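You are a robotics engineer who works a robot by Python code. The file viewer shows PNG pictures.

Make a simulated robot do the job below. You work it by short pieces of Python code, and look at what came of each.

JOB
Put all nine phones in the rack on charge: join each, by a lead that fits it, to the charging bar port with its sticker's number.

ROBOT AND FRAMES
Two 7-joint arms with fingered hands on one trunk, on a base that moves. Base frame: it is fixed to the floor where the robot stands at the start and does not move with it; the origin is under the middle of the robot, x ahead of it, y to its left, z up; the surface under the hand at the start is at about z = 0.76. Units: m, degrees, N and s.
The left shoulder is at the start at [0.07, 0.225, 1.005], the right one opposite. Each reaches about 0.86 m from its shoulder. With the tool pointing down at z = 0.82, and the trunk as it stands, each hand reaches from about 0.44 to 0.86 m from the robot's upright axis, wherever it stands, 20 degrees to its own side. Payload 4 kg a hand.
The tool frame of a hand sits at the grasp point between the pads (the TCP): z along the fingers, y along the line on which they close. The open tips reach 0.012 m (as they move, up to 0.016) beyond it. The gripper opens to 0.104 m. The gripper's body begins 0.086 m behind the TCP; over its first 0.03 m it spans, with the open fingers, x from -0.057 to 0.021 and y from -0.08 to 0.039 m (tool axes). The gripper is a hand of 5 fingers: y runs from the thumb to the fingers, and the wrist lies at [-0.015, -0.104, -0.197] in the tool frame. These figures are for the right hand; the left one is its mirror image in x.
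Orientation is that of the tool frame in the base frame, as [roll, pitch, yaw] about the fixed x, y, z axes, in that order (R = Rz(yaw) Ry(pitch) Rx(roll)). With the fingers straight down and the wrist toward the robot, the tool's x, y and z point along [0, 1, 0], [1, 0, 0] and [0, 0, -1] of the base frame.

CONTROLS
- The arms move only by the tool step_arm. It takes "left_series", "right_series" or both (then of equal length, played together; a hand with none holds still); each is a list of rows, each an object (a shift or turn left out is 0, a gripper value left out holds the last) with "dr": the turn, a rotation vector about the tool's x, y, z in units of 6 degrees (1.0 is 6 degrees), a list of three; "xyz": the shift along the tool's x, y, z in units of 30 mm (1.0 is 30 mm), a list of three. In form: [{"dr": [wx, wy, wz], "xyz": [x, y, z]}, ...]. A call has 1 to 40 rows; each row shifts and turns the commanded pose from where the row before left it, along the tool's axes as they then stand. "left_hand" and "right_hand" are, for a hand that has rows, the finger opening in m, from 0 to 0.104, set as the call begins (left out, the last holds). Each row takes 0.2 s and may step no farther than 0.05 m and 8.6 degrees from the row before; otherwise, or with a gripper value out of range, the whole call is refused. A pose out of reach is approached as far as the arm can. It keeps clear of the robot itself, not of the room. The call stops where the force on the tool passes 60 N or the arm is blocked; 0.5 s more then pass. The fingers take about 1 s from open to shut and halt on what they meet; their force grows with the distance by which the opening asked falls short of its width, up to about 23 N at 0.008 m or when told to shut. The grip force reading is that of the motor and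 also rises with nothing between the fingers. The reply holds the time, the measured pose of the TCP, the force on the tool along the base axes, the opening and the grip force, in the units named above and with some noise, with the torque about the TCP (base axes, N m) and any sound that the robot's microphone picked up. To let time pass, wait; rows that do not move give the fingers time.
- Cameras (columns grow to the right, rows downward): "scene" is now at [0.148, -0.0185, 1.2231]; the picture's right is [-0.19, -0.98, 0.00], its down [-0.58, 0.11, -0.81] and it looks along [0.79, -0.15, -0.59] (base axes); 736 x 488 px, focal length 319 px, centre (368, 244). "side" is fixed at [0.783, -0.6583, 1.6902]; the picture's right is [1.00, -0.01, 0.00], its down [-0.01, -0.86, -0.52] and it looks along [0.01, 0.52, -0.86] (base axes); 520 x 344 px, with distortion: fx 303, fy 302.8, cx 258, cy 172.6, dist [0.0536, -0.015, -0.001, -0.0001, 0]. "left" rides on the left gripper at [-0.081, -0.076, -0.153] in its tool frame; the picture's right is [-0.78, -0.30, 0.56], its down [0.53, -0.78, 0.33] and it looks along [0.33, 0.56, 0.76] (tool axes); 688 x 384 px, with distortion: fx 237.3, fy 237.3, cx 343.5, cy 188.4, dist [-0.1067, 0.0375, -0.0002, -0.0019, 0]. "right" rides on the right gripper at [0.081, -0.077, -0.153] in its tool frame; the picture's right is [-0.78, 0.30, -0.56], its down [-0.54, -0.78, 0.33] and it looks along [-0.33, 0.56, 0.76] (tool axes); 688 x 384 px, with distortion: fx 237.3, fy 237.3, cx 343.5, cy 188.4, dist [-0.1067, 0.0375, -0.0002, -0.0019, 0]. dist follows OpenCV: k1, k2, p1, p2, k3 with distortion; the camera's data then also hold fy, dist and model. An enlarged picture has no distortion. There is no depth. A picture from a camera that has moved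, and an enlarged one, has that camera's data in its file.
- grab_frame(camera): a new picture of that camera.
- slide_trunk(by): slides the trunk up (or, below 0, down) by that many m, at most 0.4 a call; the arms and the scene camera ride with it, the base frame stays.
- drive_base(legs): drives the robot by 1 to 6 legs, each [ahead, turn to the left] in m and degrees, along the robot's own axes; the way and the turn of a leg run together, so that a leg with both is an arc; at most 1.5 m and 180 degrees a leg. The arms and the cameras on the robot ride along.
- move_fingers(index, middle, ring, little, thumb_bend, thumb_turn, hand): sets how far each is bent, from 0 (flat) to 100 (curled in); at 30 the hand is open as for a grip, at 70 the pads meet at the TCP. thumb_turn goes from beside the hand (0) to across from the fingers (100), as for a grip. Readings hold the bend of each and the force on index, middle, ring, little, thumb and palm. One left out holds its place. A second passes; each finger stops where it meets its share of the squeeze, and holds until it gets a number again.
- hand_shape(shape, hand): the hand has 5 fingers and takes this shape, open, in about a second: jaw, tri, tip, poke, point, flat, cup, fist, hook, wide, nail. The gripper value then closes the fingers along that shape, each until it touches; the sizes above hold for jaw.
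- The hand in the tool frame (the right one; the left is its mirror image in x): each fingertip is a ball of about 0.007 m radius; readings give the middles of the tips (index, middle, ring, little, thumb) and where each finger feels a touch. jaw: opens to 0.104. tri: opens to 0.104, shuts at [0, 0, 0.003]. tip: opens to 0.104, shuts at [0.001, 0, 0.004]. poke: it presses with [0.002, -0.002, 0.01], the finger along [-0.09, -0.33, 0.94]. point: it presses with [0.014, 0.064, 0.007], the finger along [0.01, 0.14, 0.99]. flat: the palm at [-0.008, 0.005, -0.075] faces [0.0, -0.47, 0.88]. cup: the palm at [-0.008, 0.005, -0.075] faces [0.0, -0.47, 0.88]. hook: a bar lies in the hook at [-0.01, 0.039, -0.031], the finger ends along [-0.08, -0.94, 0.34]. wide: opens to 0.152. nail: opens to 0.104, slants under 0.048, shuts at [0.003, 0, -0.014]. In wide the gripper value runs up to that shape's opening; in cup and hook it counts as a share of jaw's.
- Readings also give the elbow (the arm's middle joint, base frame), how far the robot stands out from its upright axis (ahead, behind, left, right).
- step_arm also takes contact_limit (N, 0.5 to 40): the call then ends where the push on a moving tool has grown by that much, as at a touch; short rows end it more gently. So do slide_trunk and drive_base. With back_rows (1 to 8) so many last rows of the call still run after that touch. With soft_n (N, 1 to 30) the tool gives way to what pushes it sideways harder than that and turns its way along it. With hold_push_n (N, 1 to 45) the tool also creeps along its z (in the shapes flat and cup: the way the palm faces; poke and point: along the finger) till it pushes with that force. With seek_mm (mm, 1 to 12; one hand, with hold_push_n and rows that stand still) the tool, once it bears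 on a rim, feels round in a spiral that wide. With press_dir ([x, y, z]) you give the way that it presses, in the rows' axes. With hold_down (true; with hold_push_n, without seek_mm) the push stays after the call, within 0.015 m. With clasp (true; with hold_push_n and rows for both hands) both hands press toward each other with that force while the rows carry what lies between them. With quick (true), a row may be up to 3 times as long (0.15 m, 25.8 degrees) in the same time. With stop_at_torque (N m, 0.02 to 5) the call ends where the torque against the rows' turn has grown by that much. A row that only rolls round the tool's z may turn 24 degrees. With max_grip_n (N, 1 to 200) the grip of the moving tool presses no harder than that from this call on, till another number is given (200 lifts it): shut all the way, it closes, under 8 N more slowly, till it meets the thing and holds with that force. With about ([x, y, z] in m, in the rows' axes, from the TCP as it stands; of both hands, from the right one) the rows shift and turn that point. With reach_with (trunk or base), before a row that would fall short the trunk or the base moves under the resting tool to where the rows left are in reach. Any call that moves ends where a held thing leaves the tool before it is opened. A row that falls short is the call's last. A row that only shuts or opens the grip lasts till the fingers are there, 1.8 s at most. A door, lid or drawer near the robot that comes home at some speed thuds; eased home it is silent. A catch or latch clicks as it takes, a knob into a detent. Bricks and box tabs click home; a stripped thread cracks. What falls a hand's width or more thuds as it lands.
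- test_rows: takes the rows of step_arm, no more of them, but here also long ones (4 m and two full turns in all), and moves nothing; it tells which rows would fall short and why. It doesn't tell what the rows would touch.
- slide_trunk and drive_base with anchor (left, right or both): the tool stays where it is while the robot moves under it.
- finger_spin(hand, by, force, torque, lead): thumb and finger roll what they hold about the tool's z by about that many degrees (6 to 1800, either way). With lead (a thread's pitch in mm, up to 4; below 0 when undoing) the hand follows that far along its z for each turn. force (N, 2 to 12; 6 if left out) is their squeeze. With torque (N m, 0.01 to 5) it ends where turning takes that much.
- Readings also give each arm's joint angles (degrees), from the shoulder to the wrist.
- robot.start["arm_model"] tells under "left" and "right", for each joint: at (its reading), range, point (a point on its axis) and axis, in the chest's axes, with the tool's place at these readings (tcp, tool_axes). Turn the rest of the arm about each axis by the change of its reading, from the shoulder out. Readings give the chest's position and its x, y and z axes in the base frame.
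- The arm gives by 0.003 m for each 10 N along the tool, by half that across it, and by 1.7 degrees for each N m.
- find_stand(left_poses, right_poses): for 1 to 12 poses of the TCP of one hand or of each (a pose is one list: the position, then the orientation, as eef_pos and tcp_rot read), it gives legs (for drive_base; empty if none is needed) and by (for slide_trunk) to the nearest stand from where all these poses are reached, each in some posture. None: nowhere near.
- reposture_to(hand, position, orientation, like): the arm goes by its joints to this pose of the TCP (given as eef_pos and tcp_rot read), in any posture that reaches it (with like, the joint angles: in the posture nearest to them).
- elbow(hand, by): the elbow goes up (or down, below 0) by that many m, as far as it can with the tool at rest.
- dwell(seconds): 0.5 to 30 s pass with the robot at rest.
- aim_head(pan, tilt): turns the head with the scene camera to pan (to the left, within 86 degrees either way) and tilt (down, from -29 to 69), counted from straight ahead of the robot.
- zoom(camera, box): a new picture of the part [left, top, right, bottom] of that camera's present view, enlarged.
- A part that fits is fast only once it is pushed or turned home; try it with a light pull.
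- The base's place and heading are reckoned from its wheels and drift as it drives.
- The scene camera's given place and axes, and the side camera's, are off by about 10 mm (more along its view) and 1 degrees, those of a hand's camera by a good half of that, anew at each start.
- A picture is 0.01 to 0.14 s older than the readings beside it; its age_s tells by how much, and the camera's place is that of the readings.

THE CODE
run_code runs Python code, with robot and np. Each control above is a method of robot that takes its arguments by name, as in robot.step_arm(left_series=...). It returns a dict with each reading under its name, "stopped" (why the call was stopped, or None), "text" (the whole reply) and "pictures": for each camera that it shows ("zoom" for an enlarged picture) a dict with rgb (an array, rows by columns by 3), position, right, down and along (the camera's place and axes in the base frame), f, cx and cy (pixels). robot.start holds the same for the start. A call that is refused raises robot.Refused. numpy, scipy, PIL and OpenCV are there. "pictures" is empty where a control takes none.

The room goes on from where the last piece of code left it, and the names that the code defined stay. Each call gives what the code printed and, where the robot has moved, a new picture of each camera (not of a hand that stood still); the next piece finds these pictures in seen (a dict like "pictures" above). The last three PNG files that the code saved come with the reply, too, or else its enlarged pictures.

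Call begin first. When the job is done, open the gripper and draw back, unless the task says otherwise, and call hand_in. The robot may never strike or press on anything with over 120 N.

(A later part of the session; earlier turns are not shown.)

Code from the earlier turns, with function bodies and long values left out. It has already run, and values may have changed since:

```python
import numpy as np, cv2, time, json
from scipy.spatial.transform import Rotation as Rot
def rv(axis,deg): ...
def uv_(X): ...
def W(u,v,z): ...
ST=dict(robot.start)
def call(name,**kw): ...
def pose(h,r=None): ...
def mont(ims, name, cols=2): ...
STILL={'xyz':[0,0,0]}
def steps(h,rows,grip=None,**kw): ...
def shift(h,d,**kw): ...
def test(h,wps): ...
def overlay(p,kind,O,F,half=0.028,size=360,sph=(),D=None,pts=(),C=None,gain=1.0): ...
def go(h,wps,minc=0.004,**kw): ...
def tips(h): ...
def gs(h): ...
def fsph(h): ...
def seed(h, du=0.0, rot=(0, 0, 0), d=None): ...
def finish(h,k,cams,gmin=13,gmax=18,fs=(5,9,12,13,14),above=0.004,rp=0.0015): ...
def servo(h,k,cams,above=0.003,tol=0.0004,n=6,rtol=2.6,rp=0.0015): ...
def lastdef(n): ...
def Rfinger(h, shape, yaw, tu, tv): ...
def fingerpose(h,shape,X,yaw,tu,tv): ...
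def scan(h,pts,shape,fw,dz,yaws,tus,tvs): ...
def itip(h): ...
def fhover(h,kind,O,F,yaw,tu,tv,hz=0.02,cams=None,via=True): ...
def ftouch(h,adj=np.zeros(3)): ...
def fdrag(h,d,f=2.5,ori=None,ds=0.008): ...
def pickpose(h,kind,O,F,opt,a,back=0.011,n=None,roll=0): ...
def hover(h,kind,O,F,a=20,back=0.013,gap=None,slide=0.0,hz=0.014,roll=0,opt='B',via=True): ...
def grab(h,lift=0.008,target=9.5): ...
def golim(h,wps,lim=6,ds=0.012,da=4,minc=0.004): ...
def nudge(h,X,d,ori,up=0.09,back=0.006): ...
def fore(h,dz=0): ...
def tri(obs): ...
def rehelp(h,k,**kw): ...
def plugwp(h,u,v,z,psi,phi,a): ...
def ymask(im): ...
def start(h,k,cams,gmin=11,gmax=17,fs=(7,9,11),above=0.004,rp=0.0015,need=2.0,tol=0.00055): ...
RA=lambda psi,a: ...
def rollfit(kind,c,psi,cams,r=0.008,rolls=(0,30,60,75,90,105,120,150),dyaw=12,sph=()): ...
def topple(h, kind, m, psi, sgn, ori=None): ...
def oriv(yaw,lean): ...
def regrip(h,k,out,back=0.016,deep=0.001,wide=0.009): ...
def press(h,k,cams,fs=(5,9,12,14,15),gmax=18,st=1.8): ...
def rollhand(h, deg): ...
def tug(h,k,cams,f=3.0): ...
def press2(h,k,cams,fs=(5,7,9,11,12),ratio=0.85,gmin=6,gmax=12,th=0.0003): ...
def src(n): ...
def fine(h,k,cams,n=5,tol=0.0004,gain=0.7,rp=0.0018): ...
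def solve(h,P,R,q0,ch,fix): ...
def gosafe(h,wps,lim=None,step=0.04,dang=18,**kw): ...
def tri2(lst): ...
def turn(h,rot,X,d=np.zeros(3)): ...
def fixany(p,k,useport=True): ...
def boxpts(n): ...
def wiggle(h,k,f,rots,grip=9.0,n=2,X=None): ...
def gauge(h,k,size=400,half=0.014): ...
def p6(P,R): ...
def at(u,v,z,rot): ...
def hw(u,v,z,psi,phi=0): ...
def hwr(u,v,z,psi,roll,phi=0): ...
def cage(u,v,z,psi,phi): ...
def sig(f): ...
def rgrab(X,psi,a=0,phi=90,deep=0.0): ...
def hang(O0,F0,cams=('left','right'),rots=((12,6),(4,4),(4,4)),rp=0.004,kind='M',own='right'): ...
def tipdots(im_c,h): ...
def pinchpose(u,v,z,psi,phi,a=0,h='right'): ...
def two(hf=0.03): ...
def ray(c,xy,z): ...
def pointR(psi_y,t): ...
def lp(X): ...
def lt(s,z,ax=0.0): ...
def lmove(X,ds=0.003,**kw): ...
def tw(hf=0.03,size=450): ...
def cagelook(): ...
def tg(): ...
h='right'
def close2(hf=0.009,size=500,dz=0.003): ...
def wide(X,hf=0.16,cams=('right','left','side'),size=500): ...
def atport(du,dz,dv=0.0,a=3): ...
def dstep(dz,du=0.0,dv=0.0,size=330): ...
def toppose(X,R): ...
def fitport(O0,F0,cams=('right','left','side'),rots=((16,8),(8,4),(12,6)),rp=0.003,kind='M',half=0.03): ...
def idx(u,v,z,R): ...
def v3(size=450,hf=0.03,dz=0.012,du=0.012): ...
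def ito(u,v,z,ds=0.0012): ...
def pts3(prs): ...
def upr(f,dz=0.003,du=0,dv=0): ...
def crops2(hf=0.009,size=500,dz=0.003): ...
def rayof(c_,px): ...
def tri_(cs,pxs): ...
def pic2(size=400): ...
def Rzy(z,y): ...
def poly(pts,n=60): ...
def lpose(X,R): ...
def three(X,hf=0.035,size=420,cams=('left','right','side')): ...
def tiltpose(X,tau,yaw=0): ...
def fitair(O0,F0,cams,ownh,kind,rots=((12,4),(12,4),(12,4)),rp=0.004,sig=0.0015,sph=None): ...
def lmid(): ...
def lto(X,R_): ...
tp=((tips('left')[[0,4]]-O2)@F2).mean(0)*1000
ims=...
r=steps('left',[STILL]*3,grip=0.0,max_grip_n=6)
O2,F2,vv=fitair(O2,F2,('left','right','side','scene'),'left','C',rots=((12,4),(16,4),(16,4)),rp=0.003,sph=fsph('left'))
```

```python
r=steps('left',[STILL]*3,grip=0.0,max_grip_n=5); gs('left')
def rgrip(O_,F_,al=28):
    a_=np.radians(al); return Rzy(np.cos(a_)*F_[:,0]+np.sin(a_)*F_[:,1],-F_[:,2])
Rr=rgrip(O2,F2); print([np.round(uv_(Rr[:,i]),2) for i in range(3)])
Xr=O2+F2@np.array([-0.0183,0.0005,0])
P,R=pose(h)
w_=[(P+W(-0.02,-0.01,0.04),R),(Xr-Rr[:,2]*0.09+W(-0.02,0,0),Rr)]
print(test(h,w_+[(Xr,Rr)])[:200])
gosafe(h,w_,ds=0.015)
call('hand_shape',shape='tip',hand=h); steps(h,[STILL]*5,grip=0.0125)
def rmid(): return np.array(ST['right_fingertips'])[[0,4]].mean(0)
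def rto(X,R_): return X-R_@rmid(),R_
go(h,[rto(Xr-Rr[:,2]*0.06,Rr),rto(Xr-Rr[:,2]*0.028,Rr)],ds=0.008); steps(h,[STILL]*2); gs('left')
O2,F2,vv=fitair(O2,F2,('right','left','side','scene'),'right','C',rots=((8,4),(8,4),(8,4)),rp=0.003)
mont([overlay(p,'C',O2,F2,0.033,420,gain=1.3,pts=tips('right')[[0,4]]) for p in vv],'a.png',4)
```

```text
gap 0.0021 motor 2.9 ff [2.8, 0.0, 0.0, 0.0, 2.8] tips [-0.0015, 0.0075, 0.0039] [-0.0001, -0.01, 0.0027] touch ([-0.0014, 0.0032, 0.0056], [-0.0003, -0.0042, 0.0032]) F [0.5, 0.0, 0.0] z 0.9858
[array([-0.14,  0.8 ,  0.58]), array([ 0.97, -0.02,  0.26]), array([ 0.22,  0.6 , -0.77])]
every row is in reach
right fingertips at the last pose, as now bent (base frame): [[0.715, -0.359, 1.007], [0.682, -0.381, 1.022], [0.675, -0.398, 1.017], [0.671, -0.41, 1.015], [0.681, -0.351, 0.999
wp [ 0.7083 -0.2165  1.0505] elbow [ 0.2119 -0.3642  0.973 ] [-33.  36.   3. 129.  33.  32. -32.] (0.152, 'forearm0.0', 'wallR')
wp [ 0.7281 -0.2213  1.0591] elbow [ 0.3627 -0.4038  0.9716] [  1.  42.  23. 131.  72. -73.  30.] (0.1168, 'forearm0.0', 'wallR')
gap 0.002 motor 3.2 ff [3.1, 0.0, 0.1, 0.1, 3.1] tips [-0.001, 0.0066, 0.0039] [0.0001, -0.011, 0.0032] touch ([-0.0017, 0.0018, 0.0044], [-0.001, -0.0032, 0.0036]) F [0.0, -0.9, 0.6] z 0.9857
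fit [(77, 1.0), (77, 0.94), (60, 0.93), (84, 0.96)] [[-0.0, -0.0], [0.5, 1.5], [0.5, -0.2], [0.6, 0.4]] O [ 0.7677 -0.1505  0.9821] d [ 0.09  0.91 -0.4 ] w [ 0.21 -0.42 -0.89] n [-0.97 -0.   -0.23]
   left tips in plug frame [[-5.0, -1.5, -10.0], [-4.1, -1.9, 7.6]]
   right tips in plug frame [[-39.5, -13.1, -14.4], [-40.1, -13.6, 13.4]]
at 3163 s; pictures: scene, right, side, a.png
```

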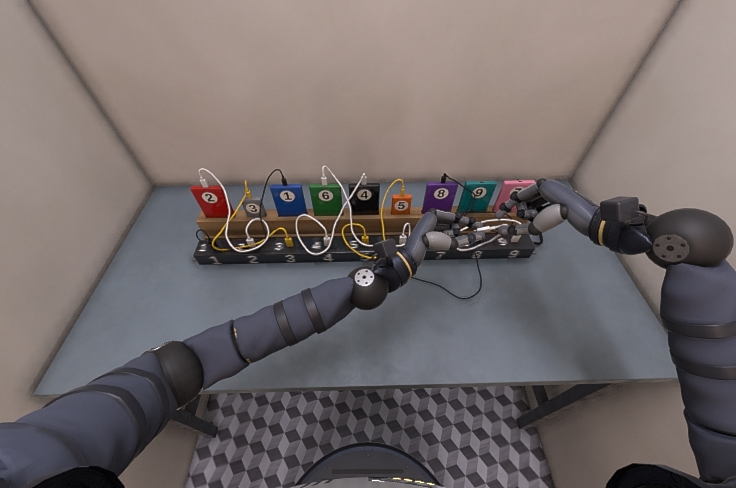

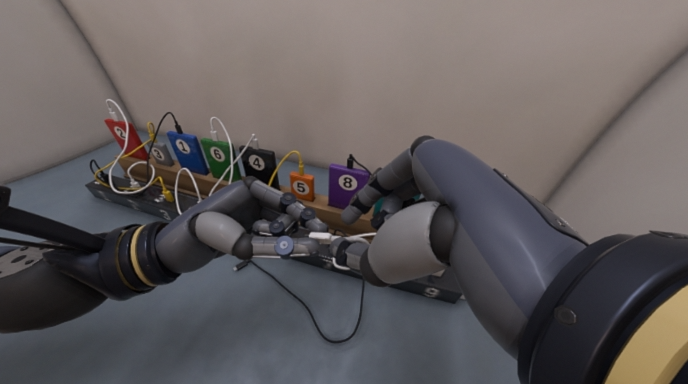

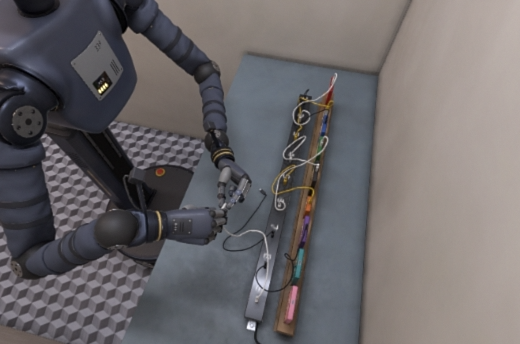

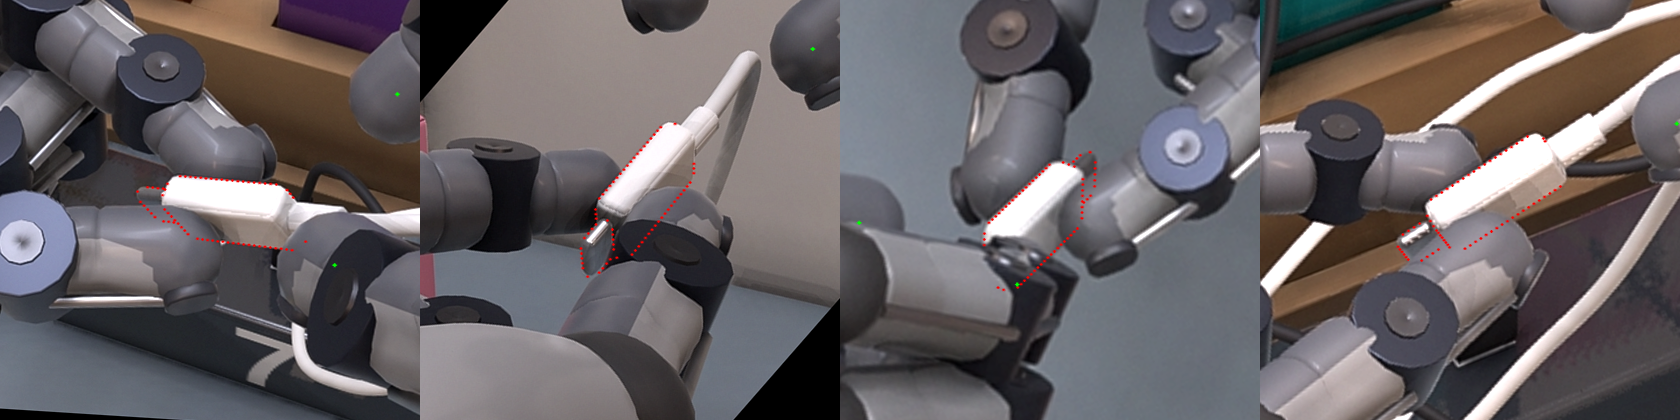

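```python
tg=np.array([-0.0186,0.0005,0.0])
for it in range(2):
    tm=tips(h)[[0,4]].mean(0); d_=O2+F2@tg-tm; print(np.round(uv_(d_)*1000,1))
    if it and np.linalg.norm(d_)<0.0008: break
    shift(h,d_*(0.93 if it==0 else 0.8),ds=0.003); r=steps(h,[STILL]*2); print(ST['left_finger forces'],ST['right_finger forces'])
    O2,F2,vv=fitair(O2,F2,('right','left','scene'),'right','C',rots=((4,4),(4,4),(4,4)),rp=0.002)
mont([overlay(p,'C',O2,F2,0.025,500,gain=1.3,pts=tips('right')[[0,4]]) for p in vv],'a.png',3)
```

```text
[  4.4  13.5 -21. ]
[3.1, 0.1, 0.0, 0.0, 3.1, 0.1] [0.0, 0.1, 0.0, 0.1, 0.1, 0.0]
fit [(55, 1.0), (68, 0.94), (78, 0.9)] [[0.0, -0.0], [-0.0, 2.7], [0.3, 1.7]] O [ 0.7668 -0.1503  0.9811] d [ 0.09  0.91 -0.4 ] w [ 0.21 -0.41 -0.89] n [-0.97 -0.   -0.23]
   left tips in plug frame [[-5.5, -2.1, -11.1], [-4.5, -2.7, 6.6]]
   right tips in plug frame [[-22.4, -1.6, -15.0], [-23.0, -2.2, 12.8]]
[-0.2  2.7 -4. ]
[4.0, 0.0, 0.0, 0.1, 3.9, 0.1] [0.1, 0.1, 0.0, 0.0, 0.0, 0.1]
fit [(63, 1.0), (69, 0.91), (78, 0.96)] [[0.0, -0.0], [0.1, 2.6], [0.0, 1.5]] O [ 0.7669 -0.1497  0.9811] d [ 0.09  0.91 -0.4 ] w [ 0.21 -0.41 -0.89] n [-0.97 -0.   -0.23]
   left tips in plug frame [[-5.7, -1.9, -11.0], [-4.7, -2.4, 6.6]]
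   right tips in plug frame [[-22.2, -0.5, -13.5], [-22.8, 0.1, 13.4]]
at 3167 s; pictures: scene, right, side, a.png
```

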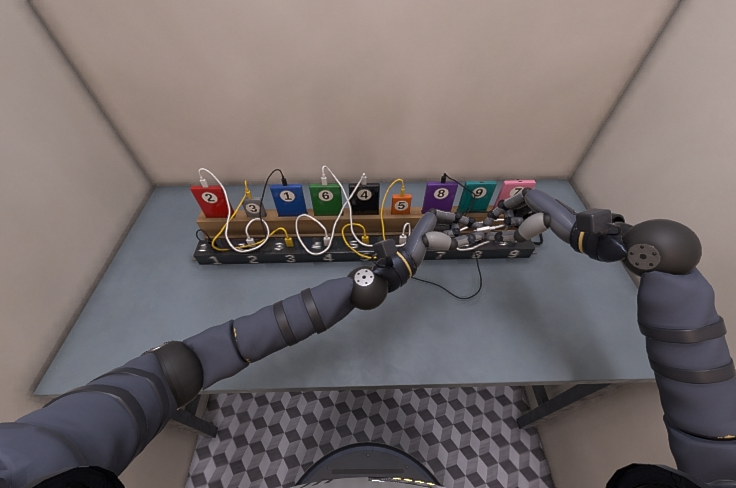

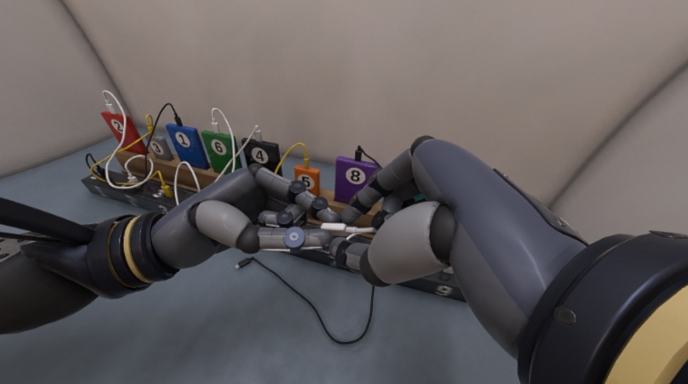

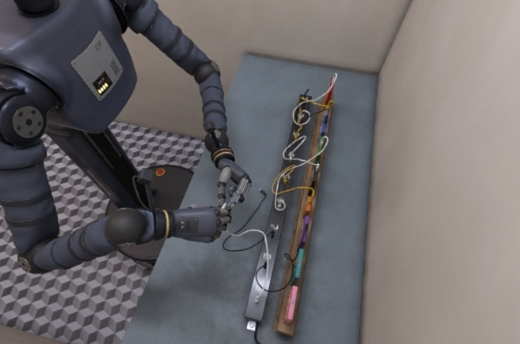

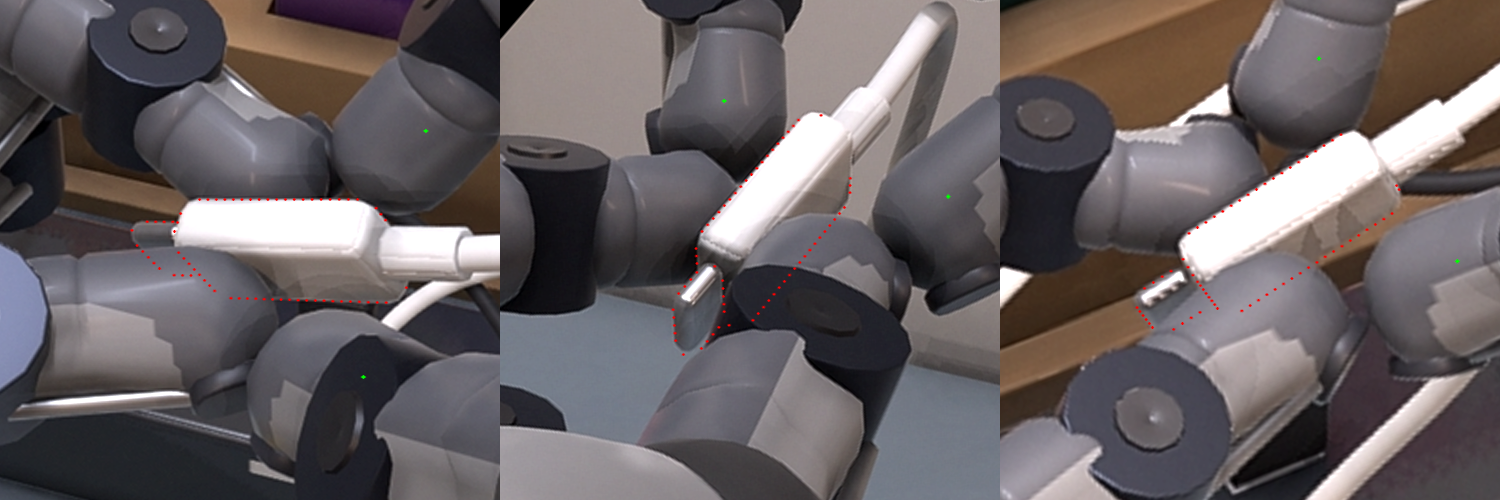

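```python
P0_=pose(h)[0]
shift(h,F2@np.array([0.0015,0.0008,0.0]),ds=0.001); r=steps(h,[STILL]*2); print(np.round((pose(h)[0]-P0_)@F2*1000,1),ST['left_finger forces'],ST['right_finger forces'],r['text'][:200] if r['stopped'] else '')
r=steps(h,[STILL]*7,grip=0.0,max_grip_n=4); gs(h); gs('left')
O2,F2,vv=fitair(O2,F2,('right','left','scene'),'right','C',rots=((4,4),(4,4),(4,4)),rp=0.002)
mont([overlay(p,'C',O2,F2,0.02,500,gain=1.2,pts=tips('right')[[0,4]]) for p in vv],'a.png',3)
```

```text
[2.4 0.4 0.9] [7.9, 0.0, 0.0, 0.0, 5.8, 0.0] [0.0, 0.0, 0.0, 0.0, 0.1, 0.0] 
gap 0.0 motor 3.8 ff [9.2, 0.0, 0.0, 0.1, 4.3] tips [0.0006, 0.0068, 0.0054] [-0.0002, -0.011, 0.0025] touch ([0.0031, 0.0061, 0.0078], [0.001, -0.0058, 0.0029]) F [0.4, -3.2, 1.5] z 0.9911
gap 0.002 motor 4.8 ff [9.3, 0.1, 0.0, 0.0, 6.6] tips [-0.0008, 0.0065, 0.004] [-0.0002, -0.0107, 0.0036] touch ([-0.0003, 0.0052, 0.0067], [-0.0012, -0.0058, 0.0037]) F [-0.9, 2.7, -0.3] z 0.9842
fit [(65, 0.97), (86, 0.91), (76, 0.93)] [[0.0, -0.0], [-0.1, 2.1], [-0.1, 0.4]] O [ 0.7679 -0.1489  0.9814] d [ 0.14  0.93 -0.33] w [ 0.24 -0.36 -0.9 ] n [-0.96  0.05 -0.27]
   left tips in plug frame [[-5.5, -0.3, -9.3], [-6.0, -1.5, 7.9]]
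   right tips in plug frame [[-19.1, 1.2, -9.0], [-22.6, 0.3, 8.7]]
at 3170 s; pictures: scene, right, side, a.png
```

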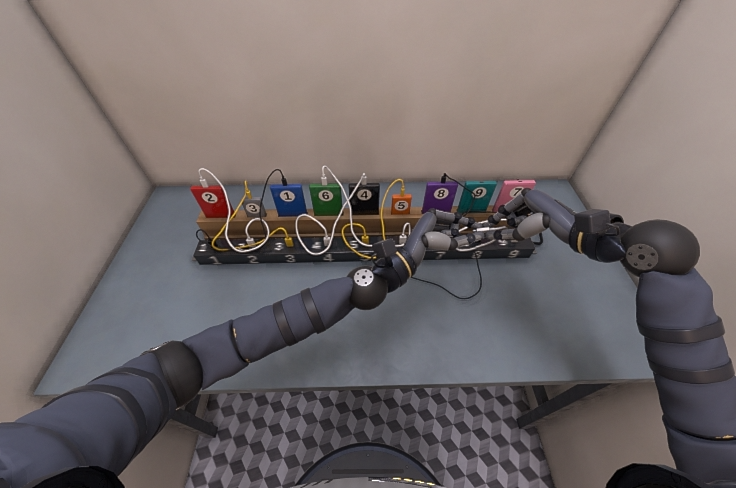

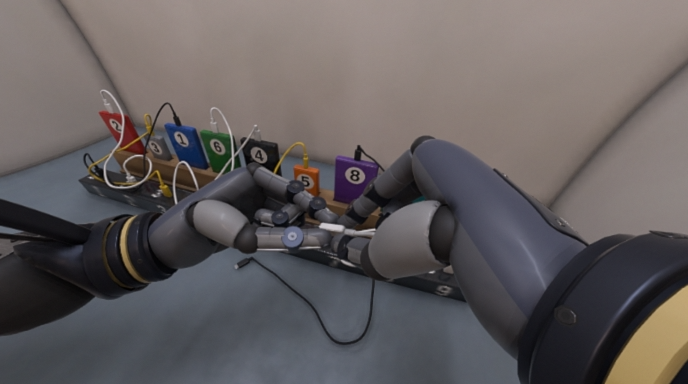

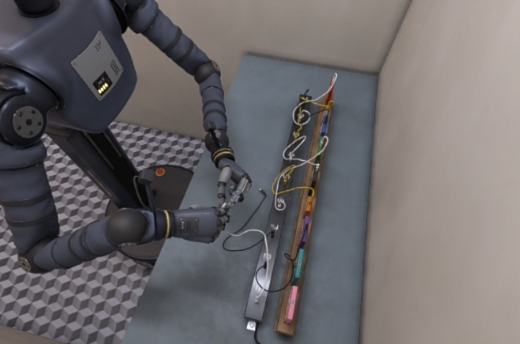

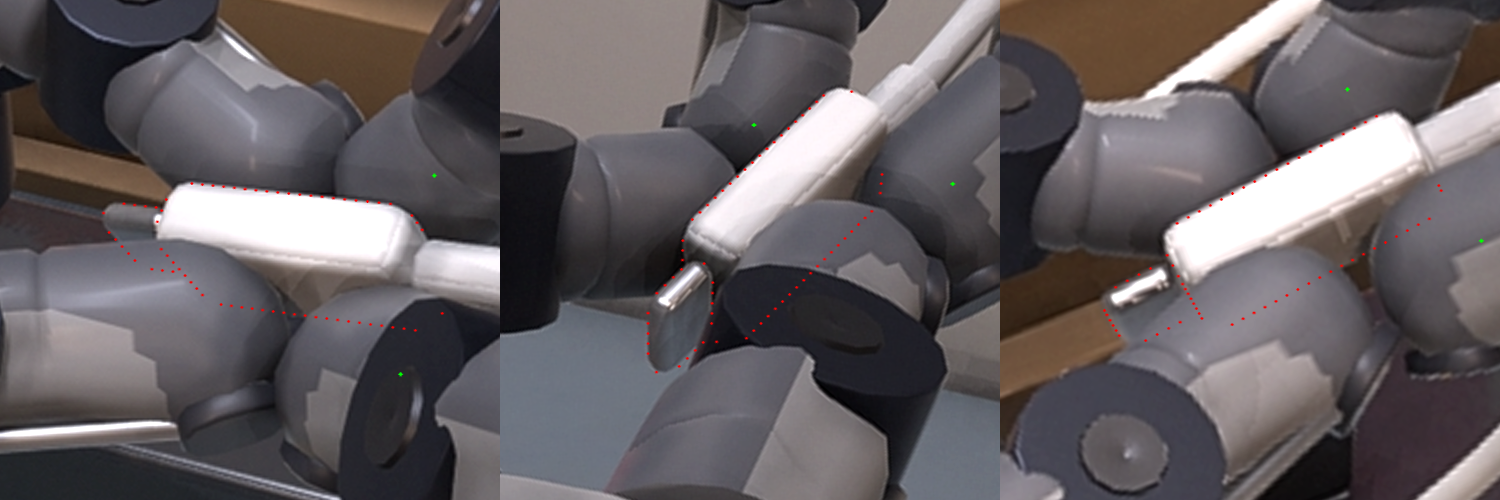

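```python
r=steps('left',[STILL]*4,grip=0.0075); gs('left'); gs(h)
O2,F2,vv=fitair(O2,F2,('right','left','scene'),'right','C',rots=((8,4),(8,4),(8,4)),rp=0.003)
mont([overlay(p,'C',O2,F2,0.02,500,gain=1.2,pts=tips('right')[[0,4]]) for p in vv],'a.png',3)
```

```text
gap 0.0079 motor 0.0 ff [0.0, 0.0, 0.0, 0.0, 0.0] tips [-0.0005, 0.0068, 0.0041] [0.0001, -0.0142, 0.003] touch ([-0.0004, 0.0092, 0.0122], None) F [-0.3, 4.9, -0.6] z 0.985
gap 0.0 motor 4.2 ff [0.1, 0.1, 0.1, 0.0, 3.2] tips [0.0006, 0.0068, 0.0054] [-0.0002, -0.011, 0.0025] touch ([0.0034, 0.0074, 0.0086], [0.0001, -0.0053, 0.0032]) F [1.4, -4.0, 0.5] z 0.9908
fit [(76, 0.89), (85, 0.8), (78, 0.82)] [[0.0, -0.0], [-0.1, 2.0], [-0.0, 0.4]] O [ 0.7668 -0.1488  0.9809] d [ 0.07  0.94 -0.33] w [ 0.27 -0.34 -0.9 ] n [-0.96 -0.02 -0.27]
   left tips in plug frame [[-7.7, -0.5, -10.0], [-6.3, -2.8, 10.9]]
   right tips in plug frame [[-19.7, 1.2, -8.8], [-21.9, -0.3, 9.1]]
at 3172 s; pictures: scene, left, side, a.png
```

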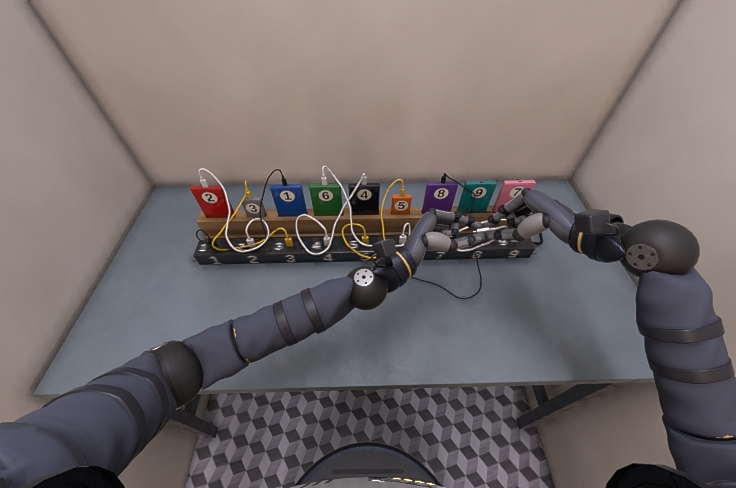

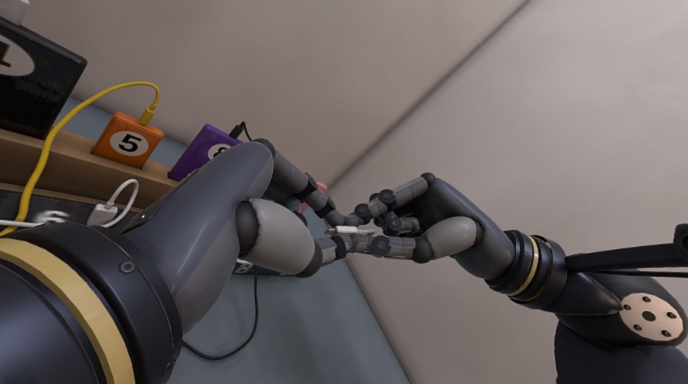

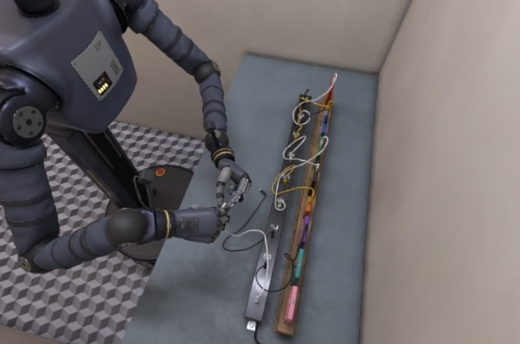

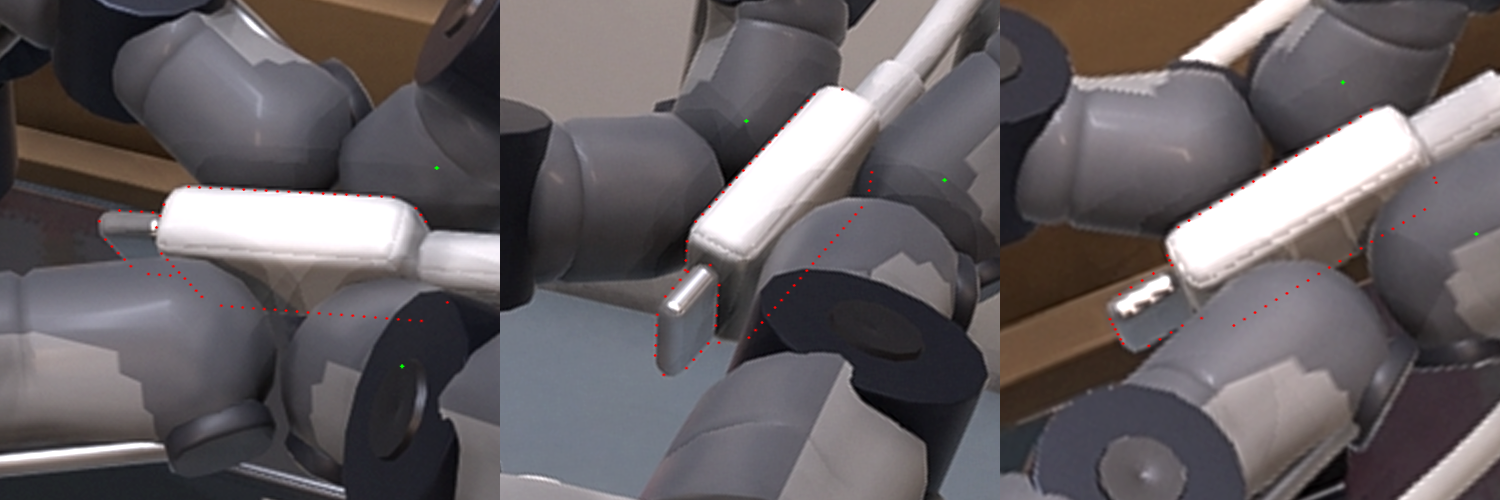

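```python
shift('left',F2@np.array([0.0045,0.0012,-0.0003]),ds=0.001); steps('left',[STILL]*2); gs('left'); gs(h)
O2,F2,vv=fitair(O2,F2,('left','right','scene'),'left','C',rots=((8,4),(8,4),(8,4)),rp=0.003)
mont([overlay(p,'C',O2,F2,0.02,500,gain=1.2,pts=tips('left')[[0,4]]) for p in vv],'a.png',3)
```

```text
gap 0.0046 motor 0.0 ff [0.0, 0.0, 0.1, 0.1, 1.0] tips [-0.0001, 0.0081, 0.003] [0.0, -0.0134, 0.0042] touch (None, [-0.0013, -0.0069, 0.0038]) F [0.2, 1.0, 0.1] z 0.9821
gap 0.0015 motor 4.0 ff [4.6, 0.0, 0.0, 0.1, 3.5] tips [0.001, 0.0066, 0.0049] [-0.0002, -0.012, 0.0028] touch ([0.0015, 0.0009, 0.0054], [-0.0001, -0.0056, 0.0018]) F [0.5, -0.4, -0.1] z 0.9895
fit [(91, 0.85), (77, 0.84), (90, 0.86)] [[-0.0, 0.0], [0.4, -1.6], [0.1, -0.7]] O [ 0.7681 -0.148   0.9806] d [ 0.19  0.89 -0.41] w [ 0.19 -0.44 -0.88] n [-0.96  0.09 -0.25]
   left tips in plug frame [[-1.7, 1.1, -12.8], [-5.0, 0.6, 8.5]]
   right tips in plug frame [[-19.0, 2.8, -8.2], [-22.7, 3.6, 10.2]]
at 3174 s; pictures: scene, left, side, a.png
```

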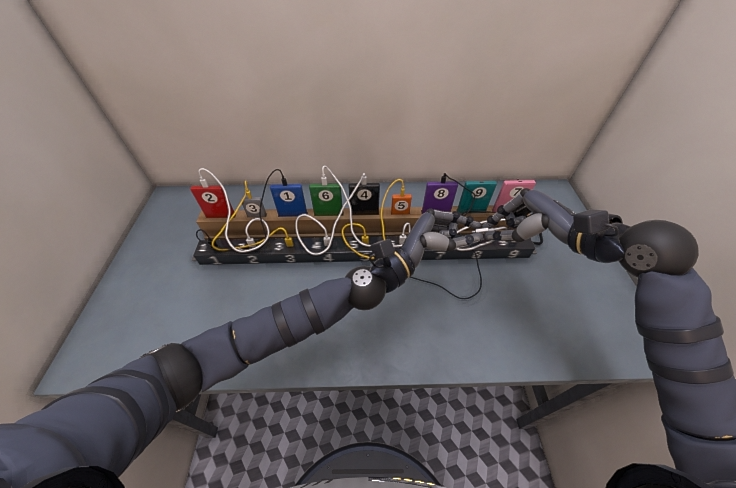

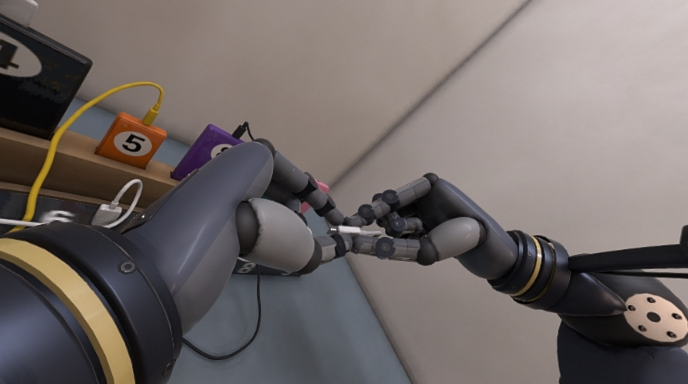

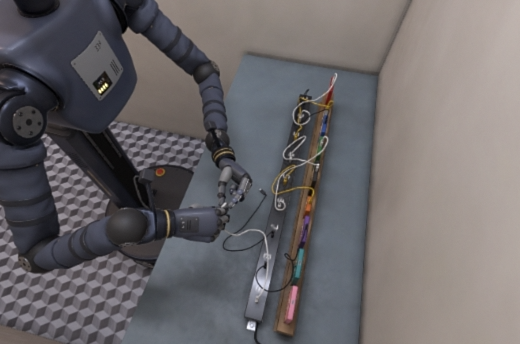

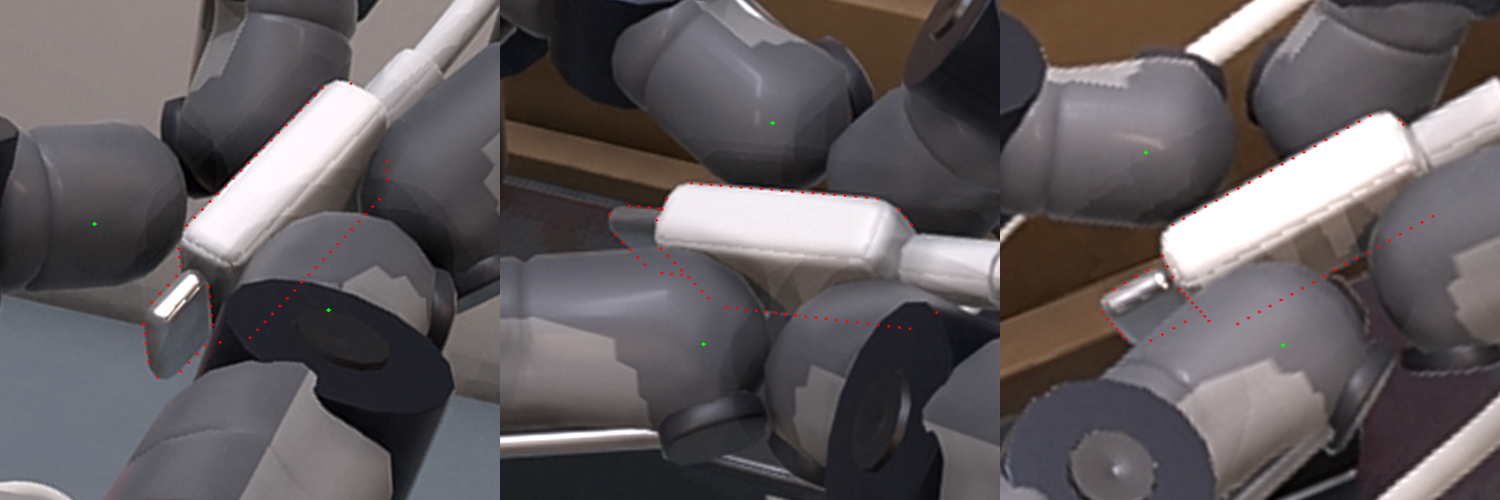

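```python
shift('left',F2@np.array([0.0008,0,0.0005]),ds=0.001); steps('left',[STILL]*2)
r=steps('left',[STILL]*6,grip=0.0,max_grip_n=5); gs('left'); gs(h)
O2,F2,vv=fitair(O2,F2,('left','right','scene'),'left','C',rots=((8,4),(8,4),(8,4)),rp=0.003)
mont([overlay(p,'C',O2,F2,0.02,500,gain=1.2,pts=tips('left')[[0,4]]) for p in vv],'a.png',3)
```

```text
gap 0.0 motor 5.4 ff [5.2, 0.1, 0.1, 0.0, 5.7] tips [-0.0019, 0.0053, 0.0035] [-0.0004, -0.0123, 0.0032] touch ([-0.0005, 0.0007, 0.004], [0.0002, -0.0073, 0.004]) F [-1.3, 1.3, 0.0] z 0.9819
gap 0.0 motor 3.7 ff [4.3, 0.0, 0.0, 0.0, 3.9] tips [0.001, 0.0066, 0.0049] [0.0001, -0.0119, 0.0037] touch ([0.0007, 0.0017, 0.0046], [-0.0002, -0.0062, 0.003]) F [0.9, -0.6, 0.0] z 0.9896
fit [(84, 0.75), (74, 0.92), (81, 0.86)] [[-0.0, 0.0], [0.3, -1.2], [-0.0, -0.2]] O [ 0.7674 -0.1475  0.9807] d [ 0.18  0.91 -0.37] w [ 0.24 -0.4  -0.88] n [-0.95  0.07 -0.29]
   left tips in plug frame [[-1.8, -0.8, -8.9], [-2.6, -1.3, 8.7]]
   right tips in plug frame [[-19.6, 2.6, -8.7], [-22.2, 2.6, 9.7]]
at 3177 s; pictures: scene, left, side, a.png
```

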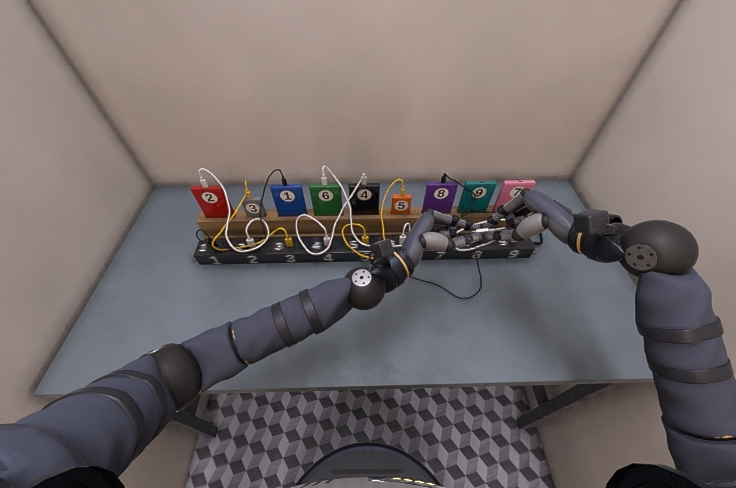

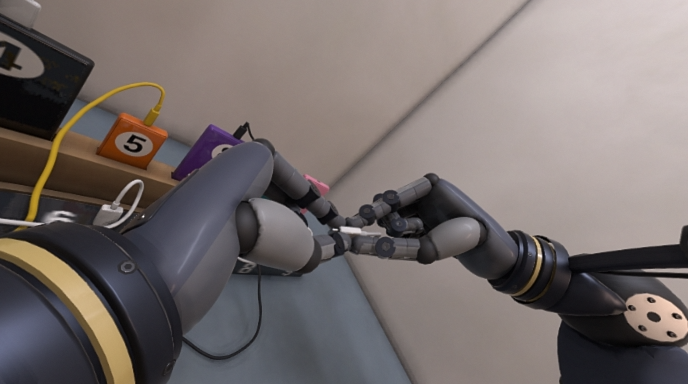

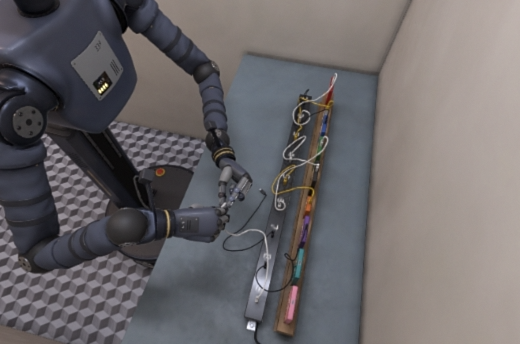

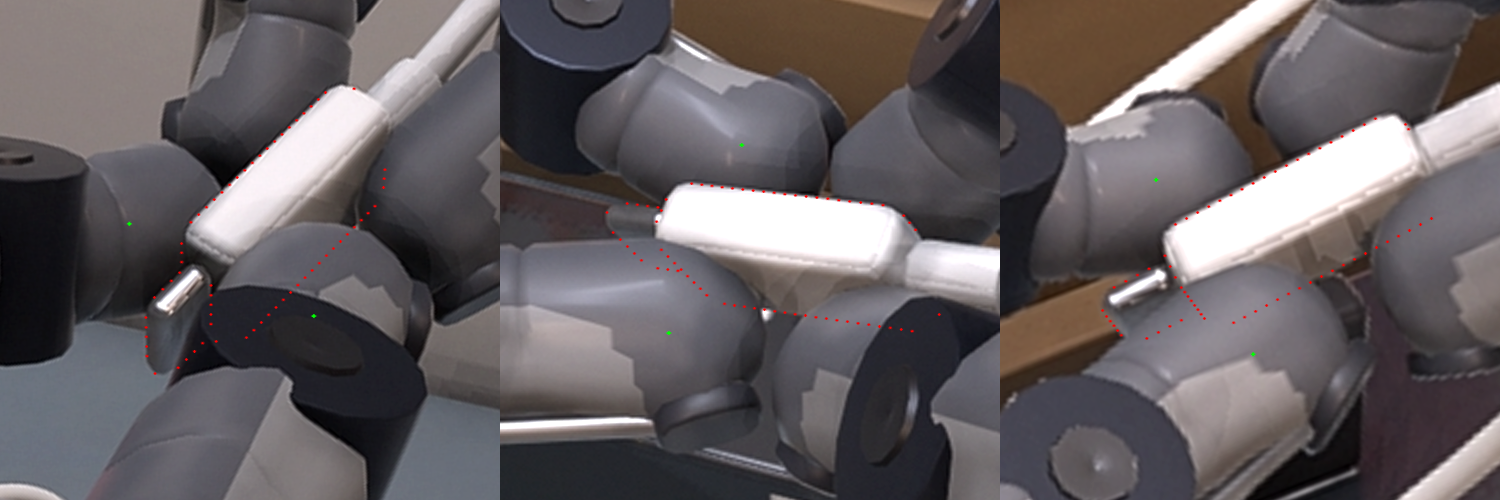

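```python
r=steps(h,[STILL]*4,grip=0.010); gs('left')
O2,F2,vv=fitair(O2,F2,('right','left','scene'),'right','C',rots=((8,4),(8,4),(8,4)),rp=0.003)
Rr=rv(F2[:,1],0)@rgrip(O2,F2,30); P,R=pose(h); print('turn',np.round(np.degrees(Rot.from_matrix(Rr@R.T).as_rotvec())@F2,1))
go(h,[rto(O2+F2@np.array([-0.0188,0.0005,0.0]),Rr)],ds=0.001,da=1.5); steps(h,[STILL]*2); gs('left'); gs(h)
O2,F2,vv=fitair(O2,F2,('right','left','scene'),'right','C',rots=((4,4),(4,4),(4,4)),rp=0.002)
mont([overlay(p,'C',O2,F2,0.02,500,gain=1.2,pts=tips('right')[[0,4]]) for p in vv],'a.png',3)
```

```text
gap 0.0 motor 5.2 ff [6.0, 0.0, 0.1, 0.0, 5.9] tips [-0.0011, 0.0056, 0.005] [-0.0004, -0.0123, 0.0032] touch ([-0.0002, -0.0004, 0.0032], [0.0003, -0.005, 0.0038]) F [-0.1, 0.5, -0.4] z 0.9819
fit [(87, 0.71), (91, 0.71), (95, 0.78)] [[0.0, -0.0], [0.0, 1.2], [-0.4, 1.1]] O [ 0.7664 -0.1465  0.9813] d [ 0.15  0.95 -0.29] w [ 0.42 -0.33 -0.85] n [-0.9   0.01 -0.45]
   left tips in plug frame [[-3.7, 3.4, -9.7], [-3.2, -1.6, 7.6]]
   right tips in plug frame [[-21.0, 3.8, -14.0], [-22.4, 0.1, 11.9]]
turn [-10.9   3.8  -4.6]
gap 0.0 motor 5.5 ff [6.2, 0.0, 0.0, 0.0, 7.5] tips [-0.0011, 0.0056, 0.005] [-0.0004, -0.0123, 0.0032] touch ([-0.0005, 0.0003, 0.0043], [-0.0013, -0.0079, 0.0051]) F [-0.1, 1.9, 0.6] z 0.9817
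gap 0.01 motor 0.1 ff [0.0, 0.0, 0.0, 0.0, 0.1] tips [0.0011, 0.0116, 0.0036] [-0.0001, -0.0133, 0.0032] touch (None, [0.0053, -0.012, 0.0072]) F [-0.8, -1.9, 0.0] z 0.9895
fit [(48, 0.94), (69, 0.8), (65, 0.88)] [[0.0, -0.0], [-1.0, 2.8], [-0.8, 2.8]] O [ 0.7657 -0.1463  0.979 ] d [ 0.16  0.93 -0.33] w [ 0.31 -0.37 -0.87] n [-0.93  0.04 -0.35]
   left tips in plug frame [[-3.9, 0.8, -11.4], [-3.5, -2.4, 6.3]]
   right tips in plug frame [[-20.2, -2.3, -14.4], [-20.8, 1.1, 10.3]]
at 3182 s; pictures: scene, right, side, a.png
```

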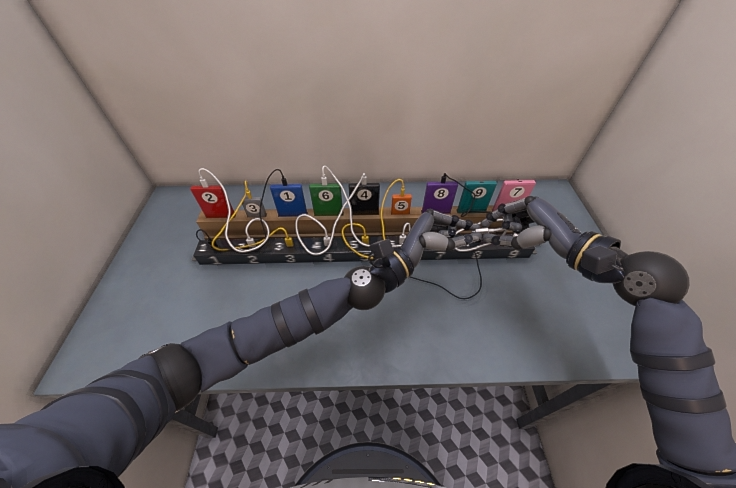

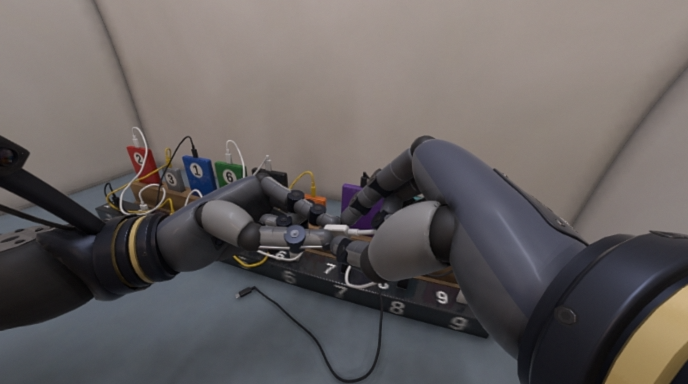

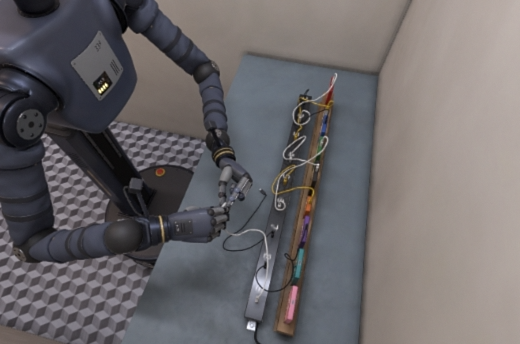

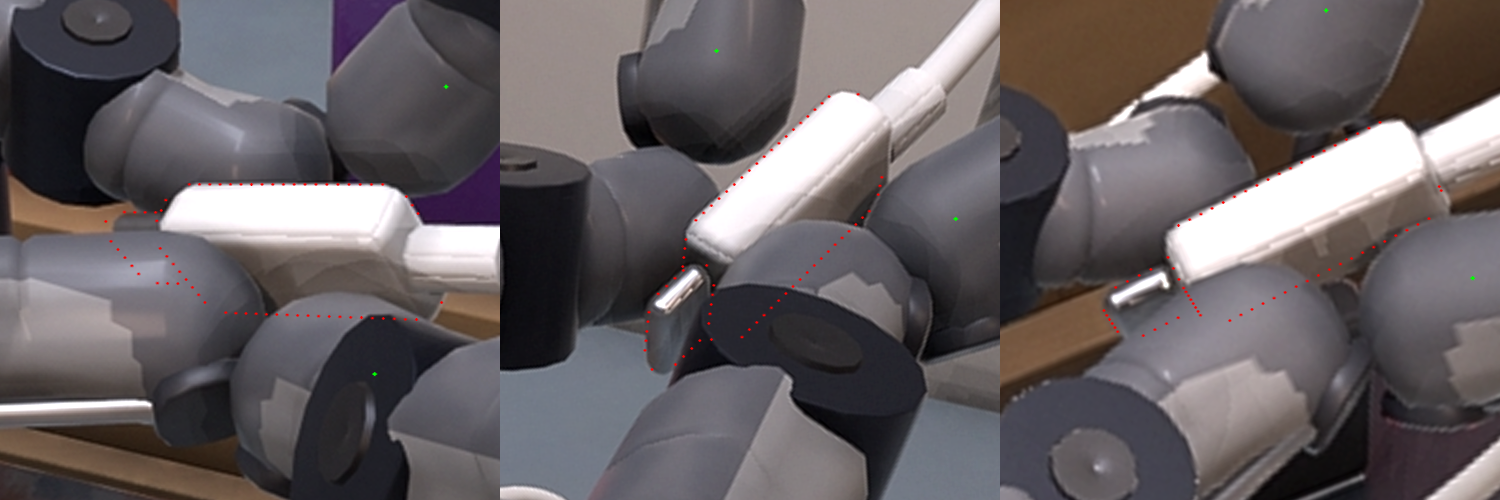

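```python
shift(h,F2@np.array([0.0005,0.0003,0.0010]),ds=0.001); steps(h,[STILL]*2)
r=steps(h,[STILL]*7,grip=0.0,max_grip_n=5); gs(h); gs('left')
ims=three(O2-F2[:,0]*0.010,hf=0.02,size=450,cams=('right','left','scene'))
if min(ST['right_finger forces'][0],ST['right_finger forces'][4])>1.5:
    r=steps('left',[STILL]*4,grip=0.008); gs('left'); gs(h)
    shift('left',F2[:,0]*0.003,ds=0.001); steps('left',[STILL]*2); gs('left'); gs(h)
    O2,F2,vv=fitair(O2,F2,('right','left','scene'),'right','C',rots=((8,4),(8,4),(8,4)),rp=0.003)
    ims+=[overlay(p,'C',O2,F2,0.02,450,gain=1.2,pts=tips('right')[[0,4]]) for p in vv]
mont(ims,'a.png',3)
```

```text
gap 0.0007 motor 5.4 ff [7.7, 0.0, 0.1, 0.0, 6.2] tips [0.0012, 0.009, 0.0054] [-0.0008, -0.009, 0.003] touch ([0.0027, 0.0074, 0.0064], [-0.0007, -0.0057, 0.0059]) F [0.2, -2.8, 1.5] z 0.9906
gap 0.0 motor 4.9 ff [9.2, 0.0, 0.0, 0.0, 9.0] tips [-0.0025, 0.004, 0.0039] [-0.0004, -0.0123, 0.0032] touch ([-0.0022, 0.0022, 0.0064], [-0.0011, -0.0094, 0.0054]) F [-0.3, 3.1, 0.2] z 0.9818
gap 0.0071 motor 0.1 ff [0.0, 0.1, 0.0, 0.1, 0.0] tips [-0.0009, 0.0086, 0.0051] [-0.0002, -0.0159, 0.003] touch (None, [0.0019, -0.0171, 0.0086]) F [3.1, 0.3, -2.0] z 0.9826
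gap 0.0001 motor 5.3 ff [5.3, 0.0, 0.1, 0.0, 8.0] tips [0.0005, 0.0066, 0.0048] [-0.0018, -0.0106, 0.0036] touch ([0.0022, 0.0023, 0.0045], [0.0005, -0.0089, 0.007]) F [-3.6, -1.8, 0.6] z 0.9903
gap 0.01 motor 0.0 ff [0.0, 0.1, 0.0, 0.1, 1.2] tips [-0.0016, 0.012, 0.0034] [0.0005, -0.0128, 0.0029] touch (None, [-0.0024, -0.0067, 0.0025]) F [-1.0, -0.5, 0.8] z 0.9805
gap 0.0001 motor 5.5 ff [6.5, 0.1, 0.0, 0.0, 5.3] tips [0.0007, 0.0082, 0.0049] [-0.0002, -0.0085, 0.003] touch ([0.0011, 0.0031, 0.005], [-0.0011, -0.0033, 0.0034]) F [1.1, -0.2, -0.3] z 0.988
fit [(57, 0.93), (75, 0.88), (74, 0.88)] [[-0.0, -0.0], [-0.7, 0.2], [0.7, 0.4]] O [ 0.7674 -0.147   0.9786] d [ 0.21  0.9  -0.39] w [ 0.35 -0.44 -0.83] n [-0.91  0.04 -0.41]
   left tips in plug frame [[0.4, 1.2, -16.3], [-1.2, -2.6, 8.3]]
   right tips in plug frame [[-16.8, -0.1, -8.7], [-19.0, 0.7, 8.0]]
at 3189 s; pictures: scene, right, left, side, a.png
```

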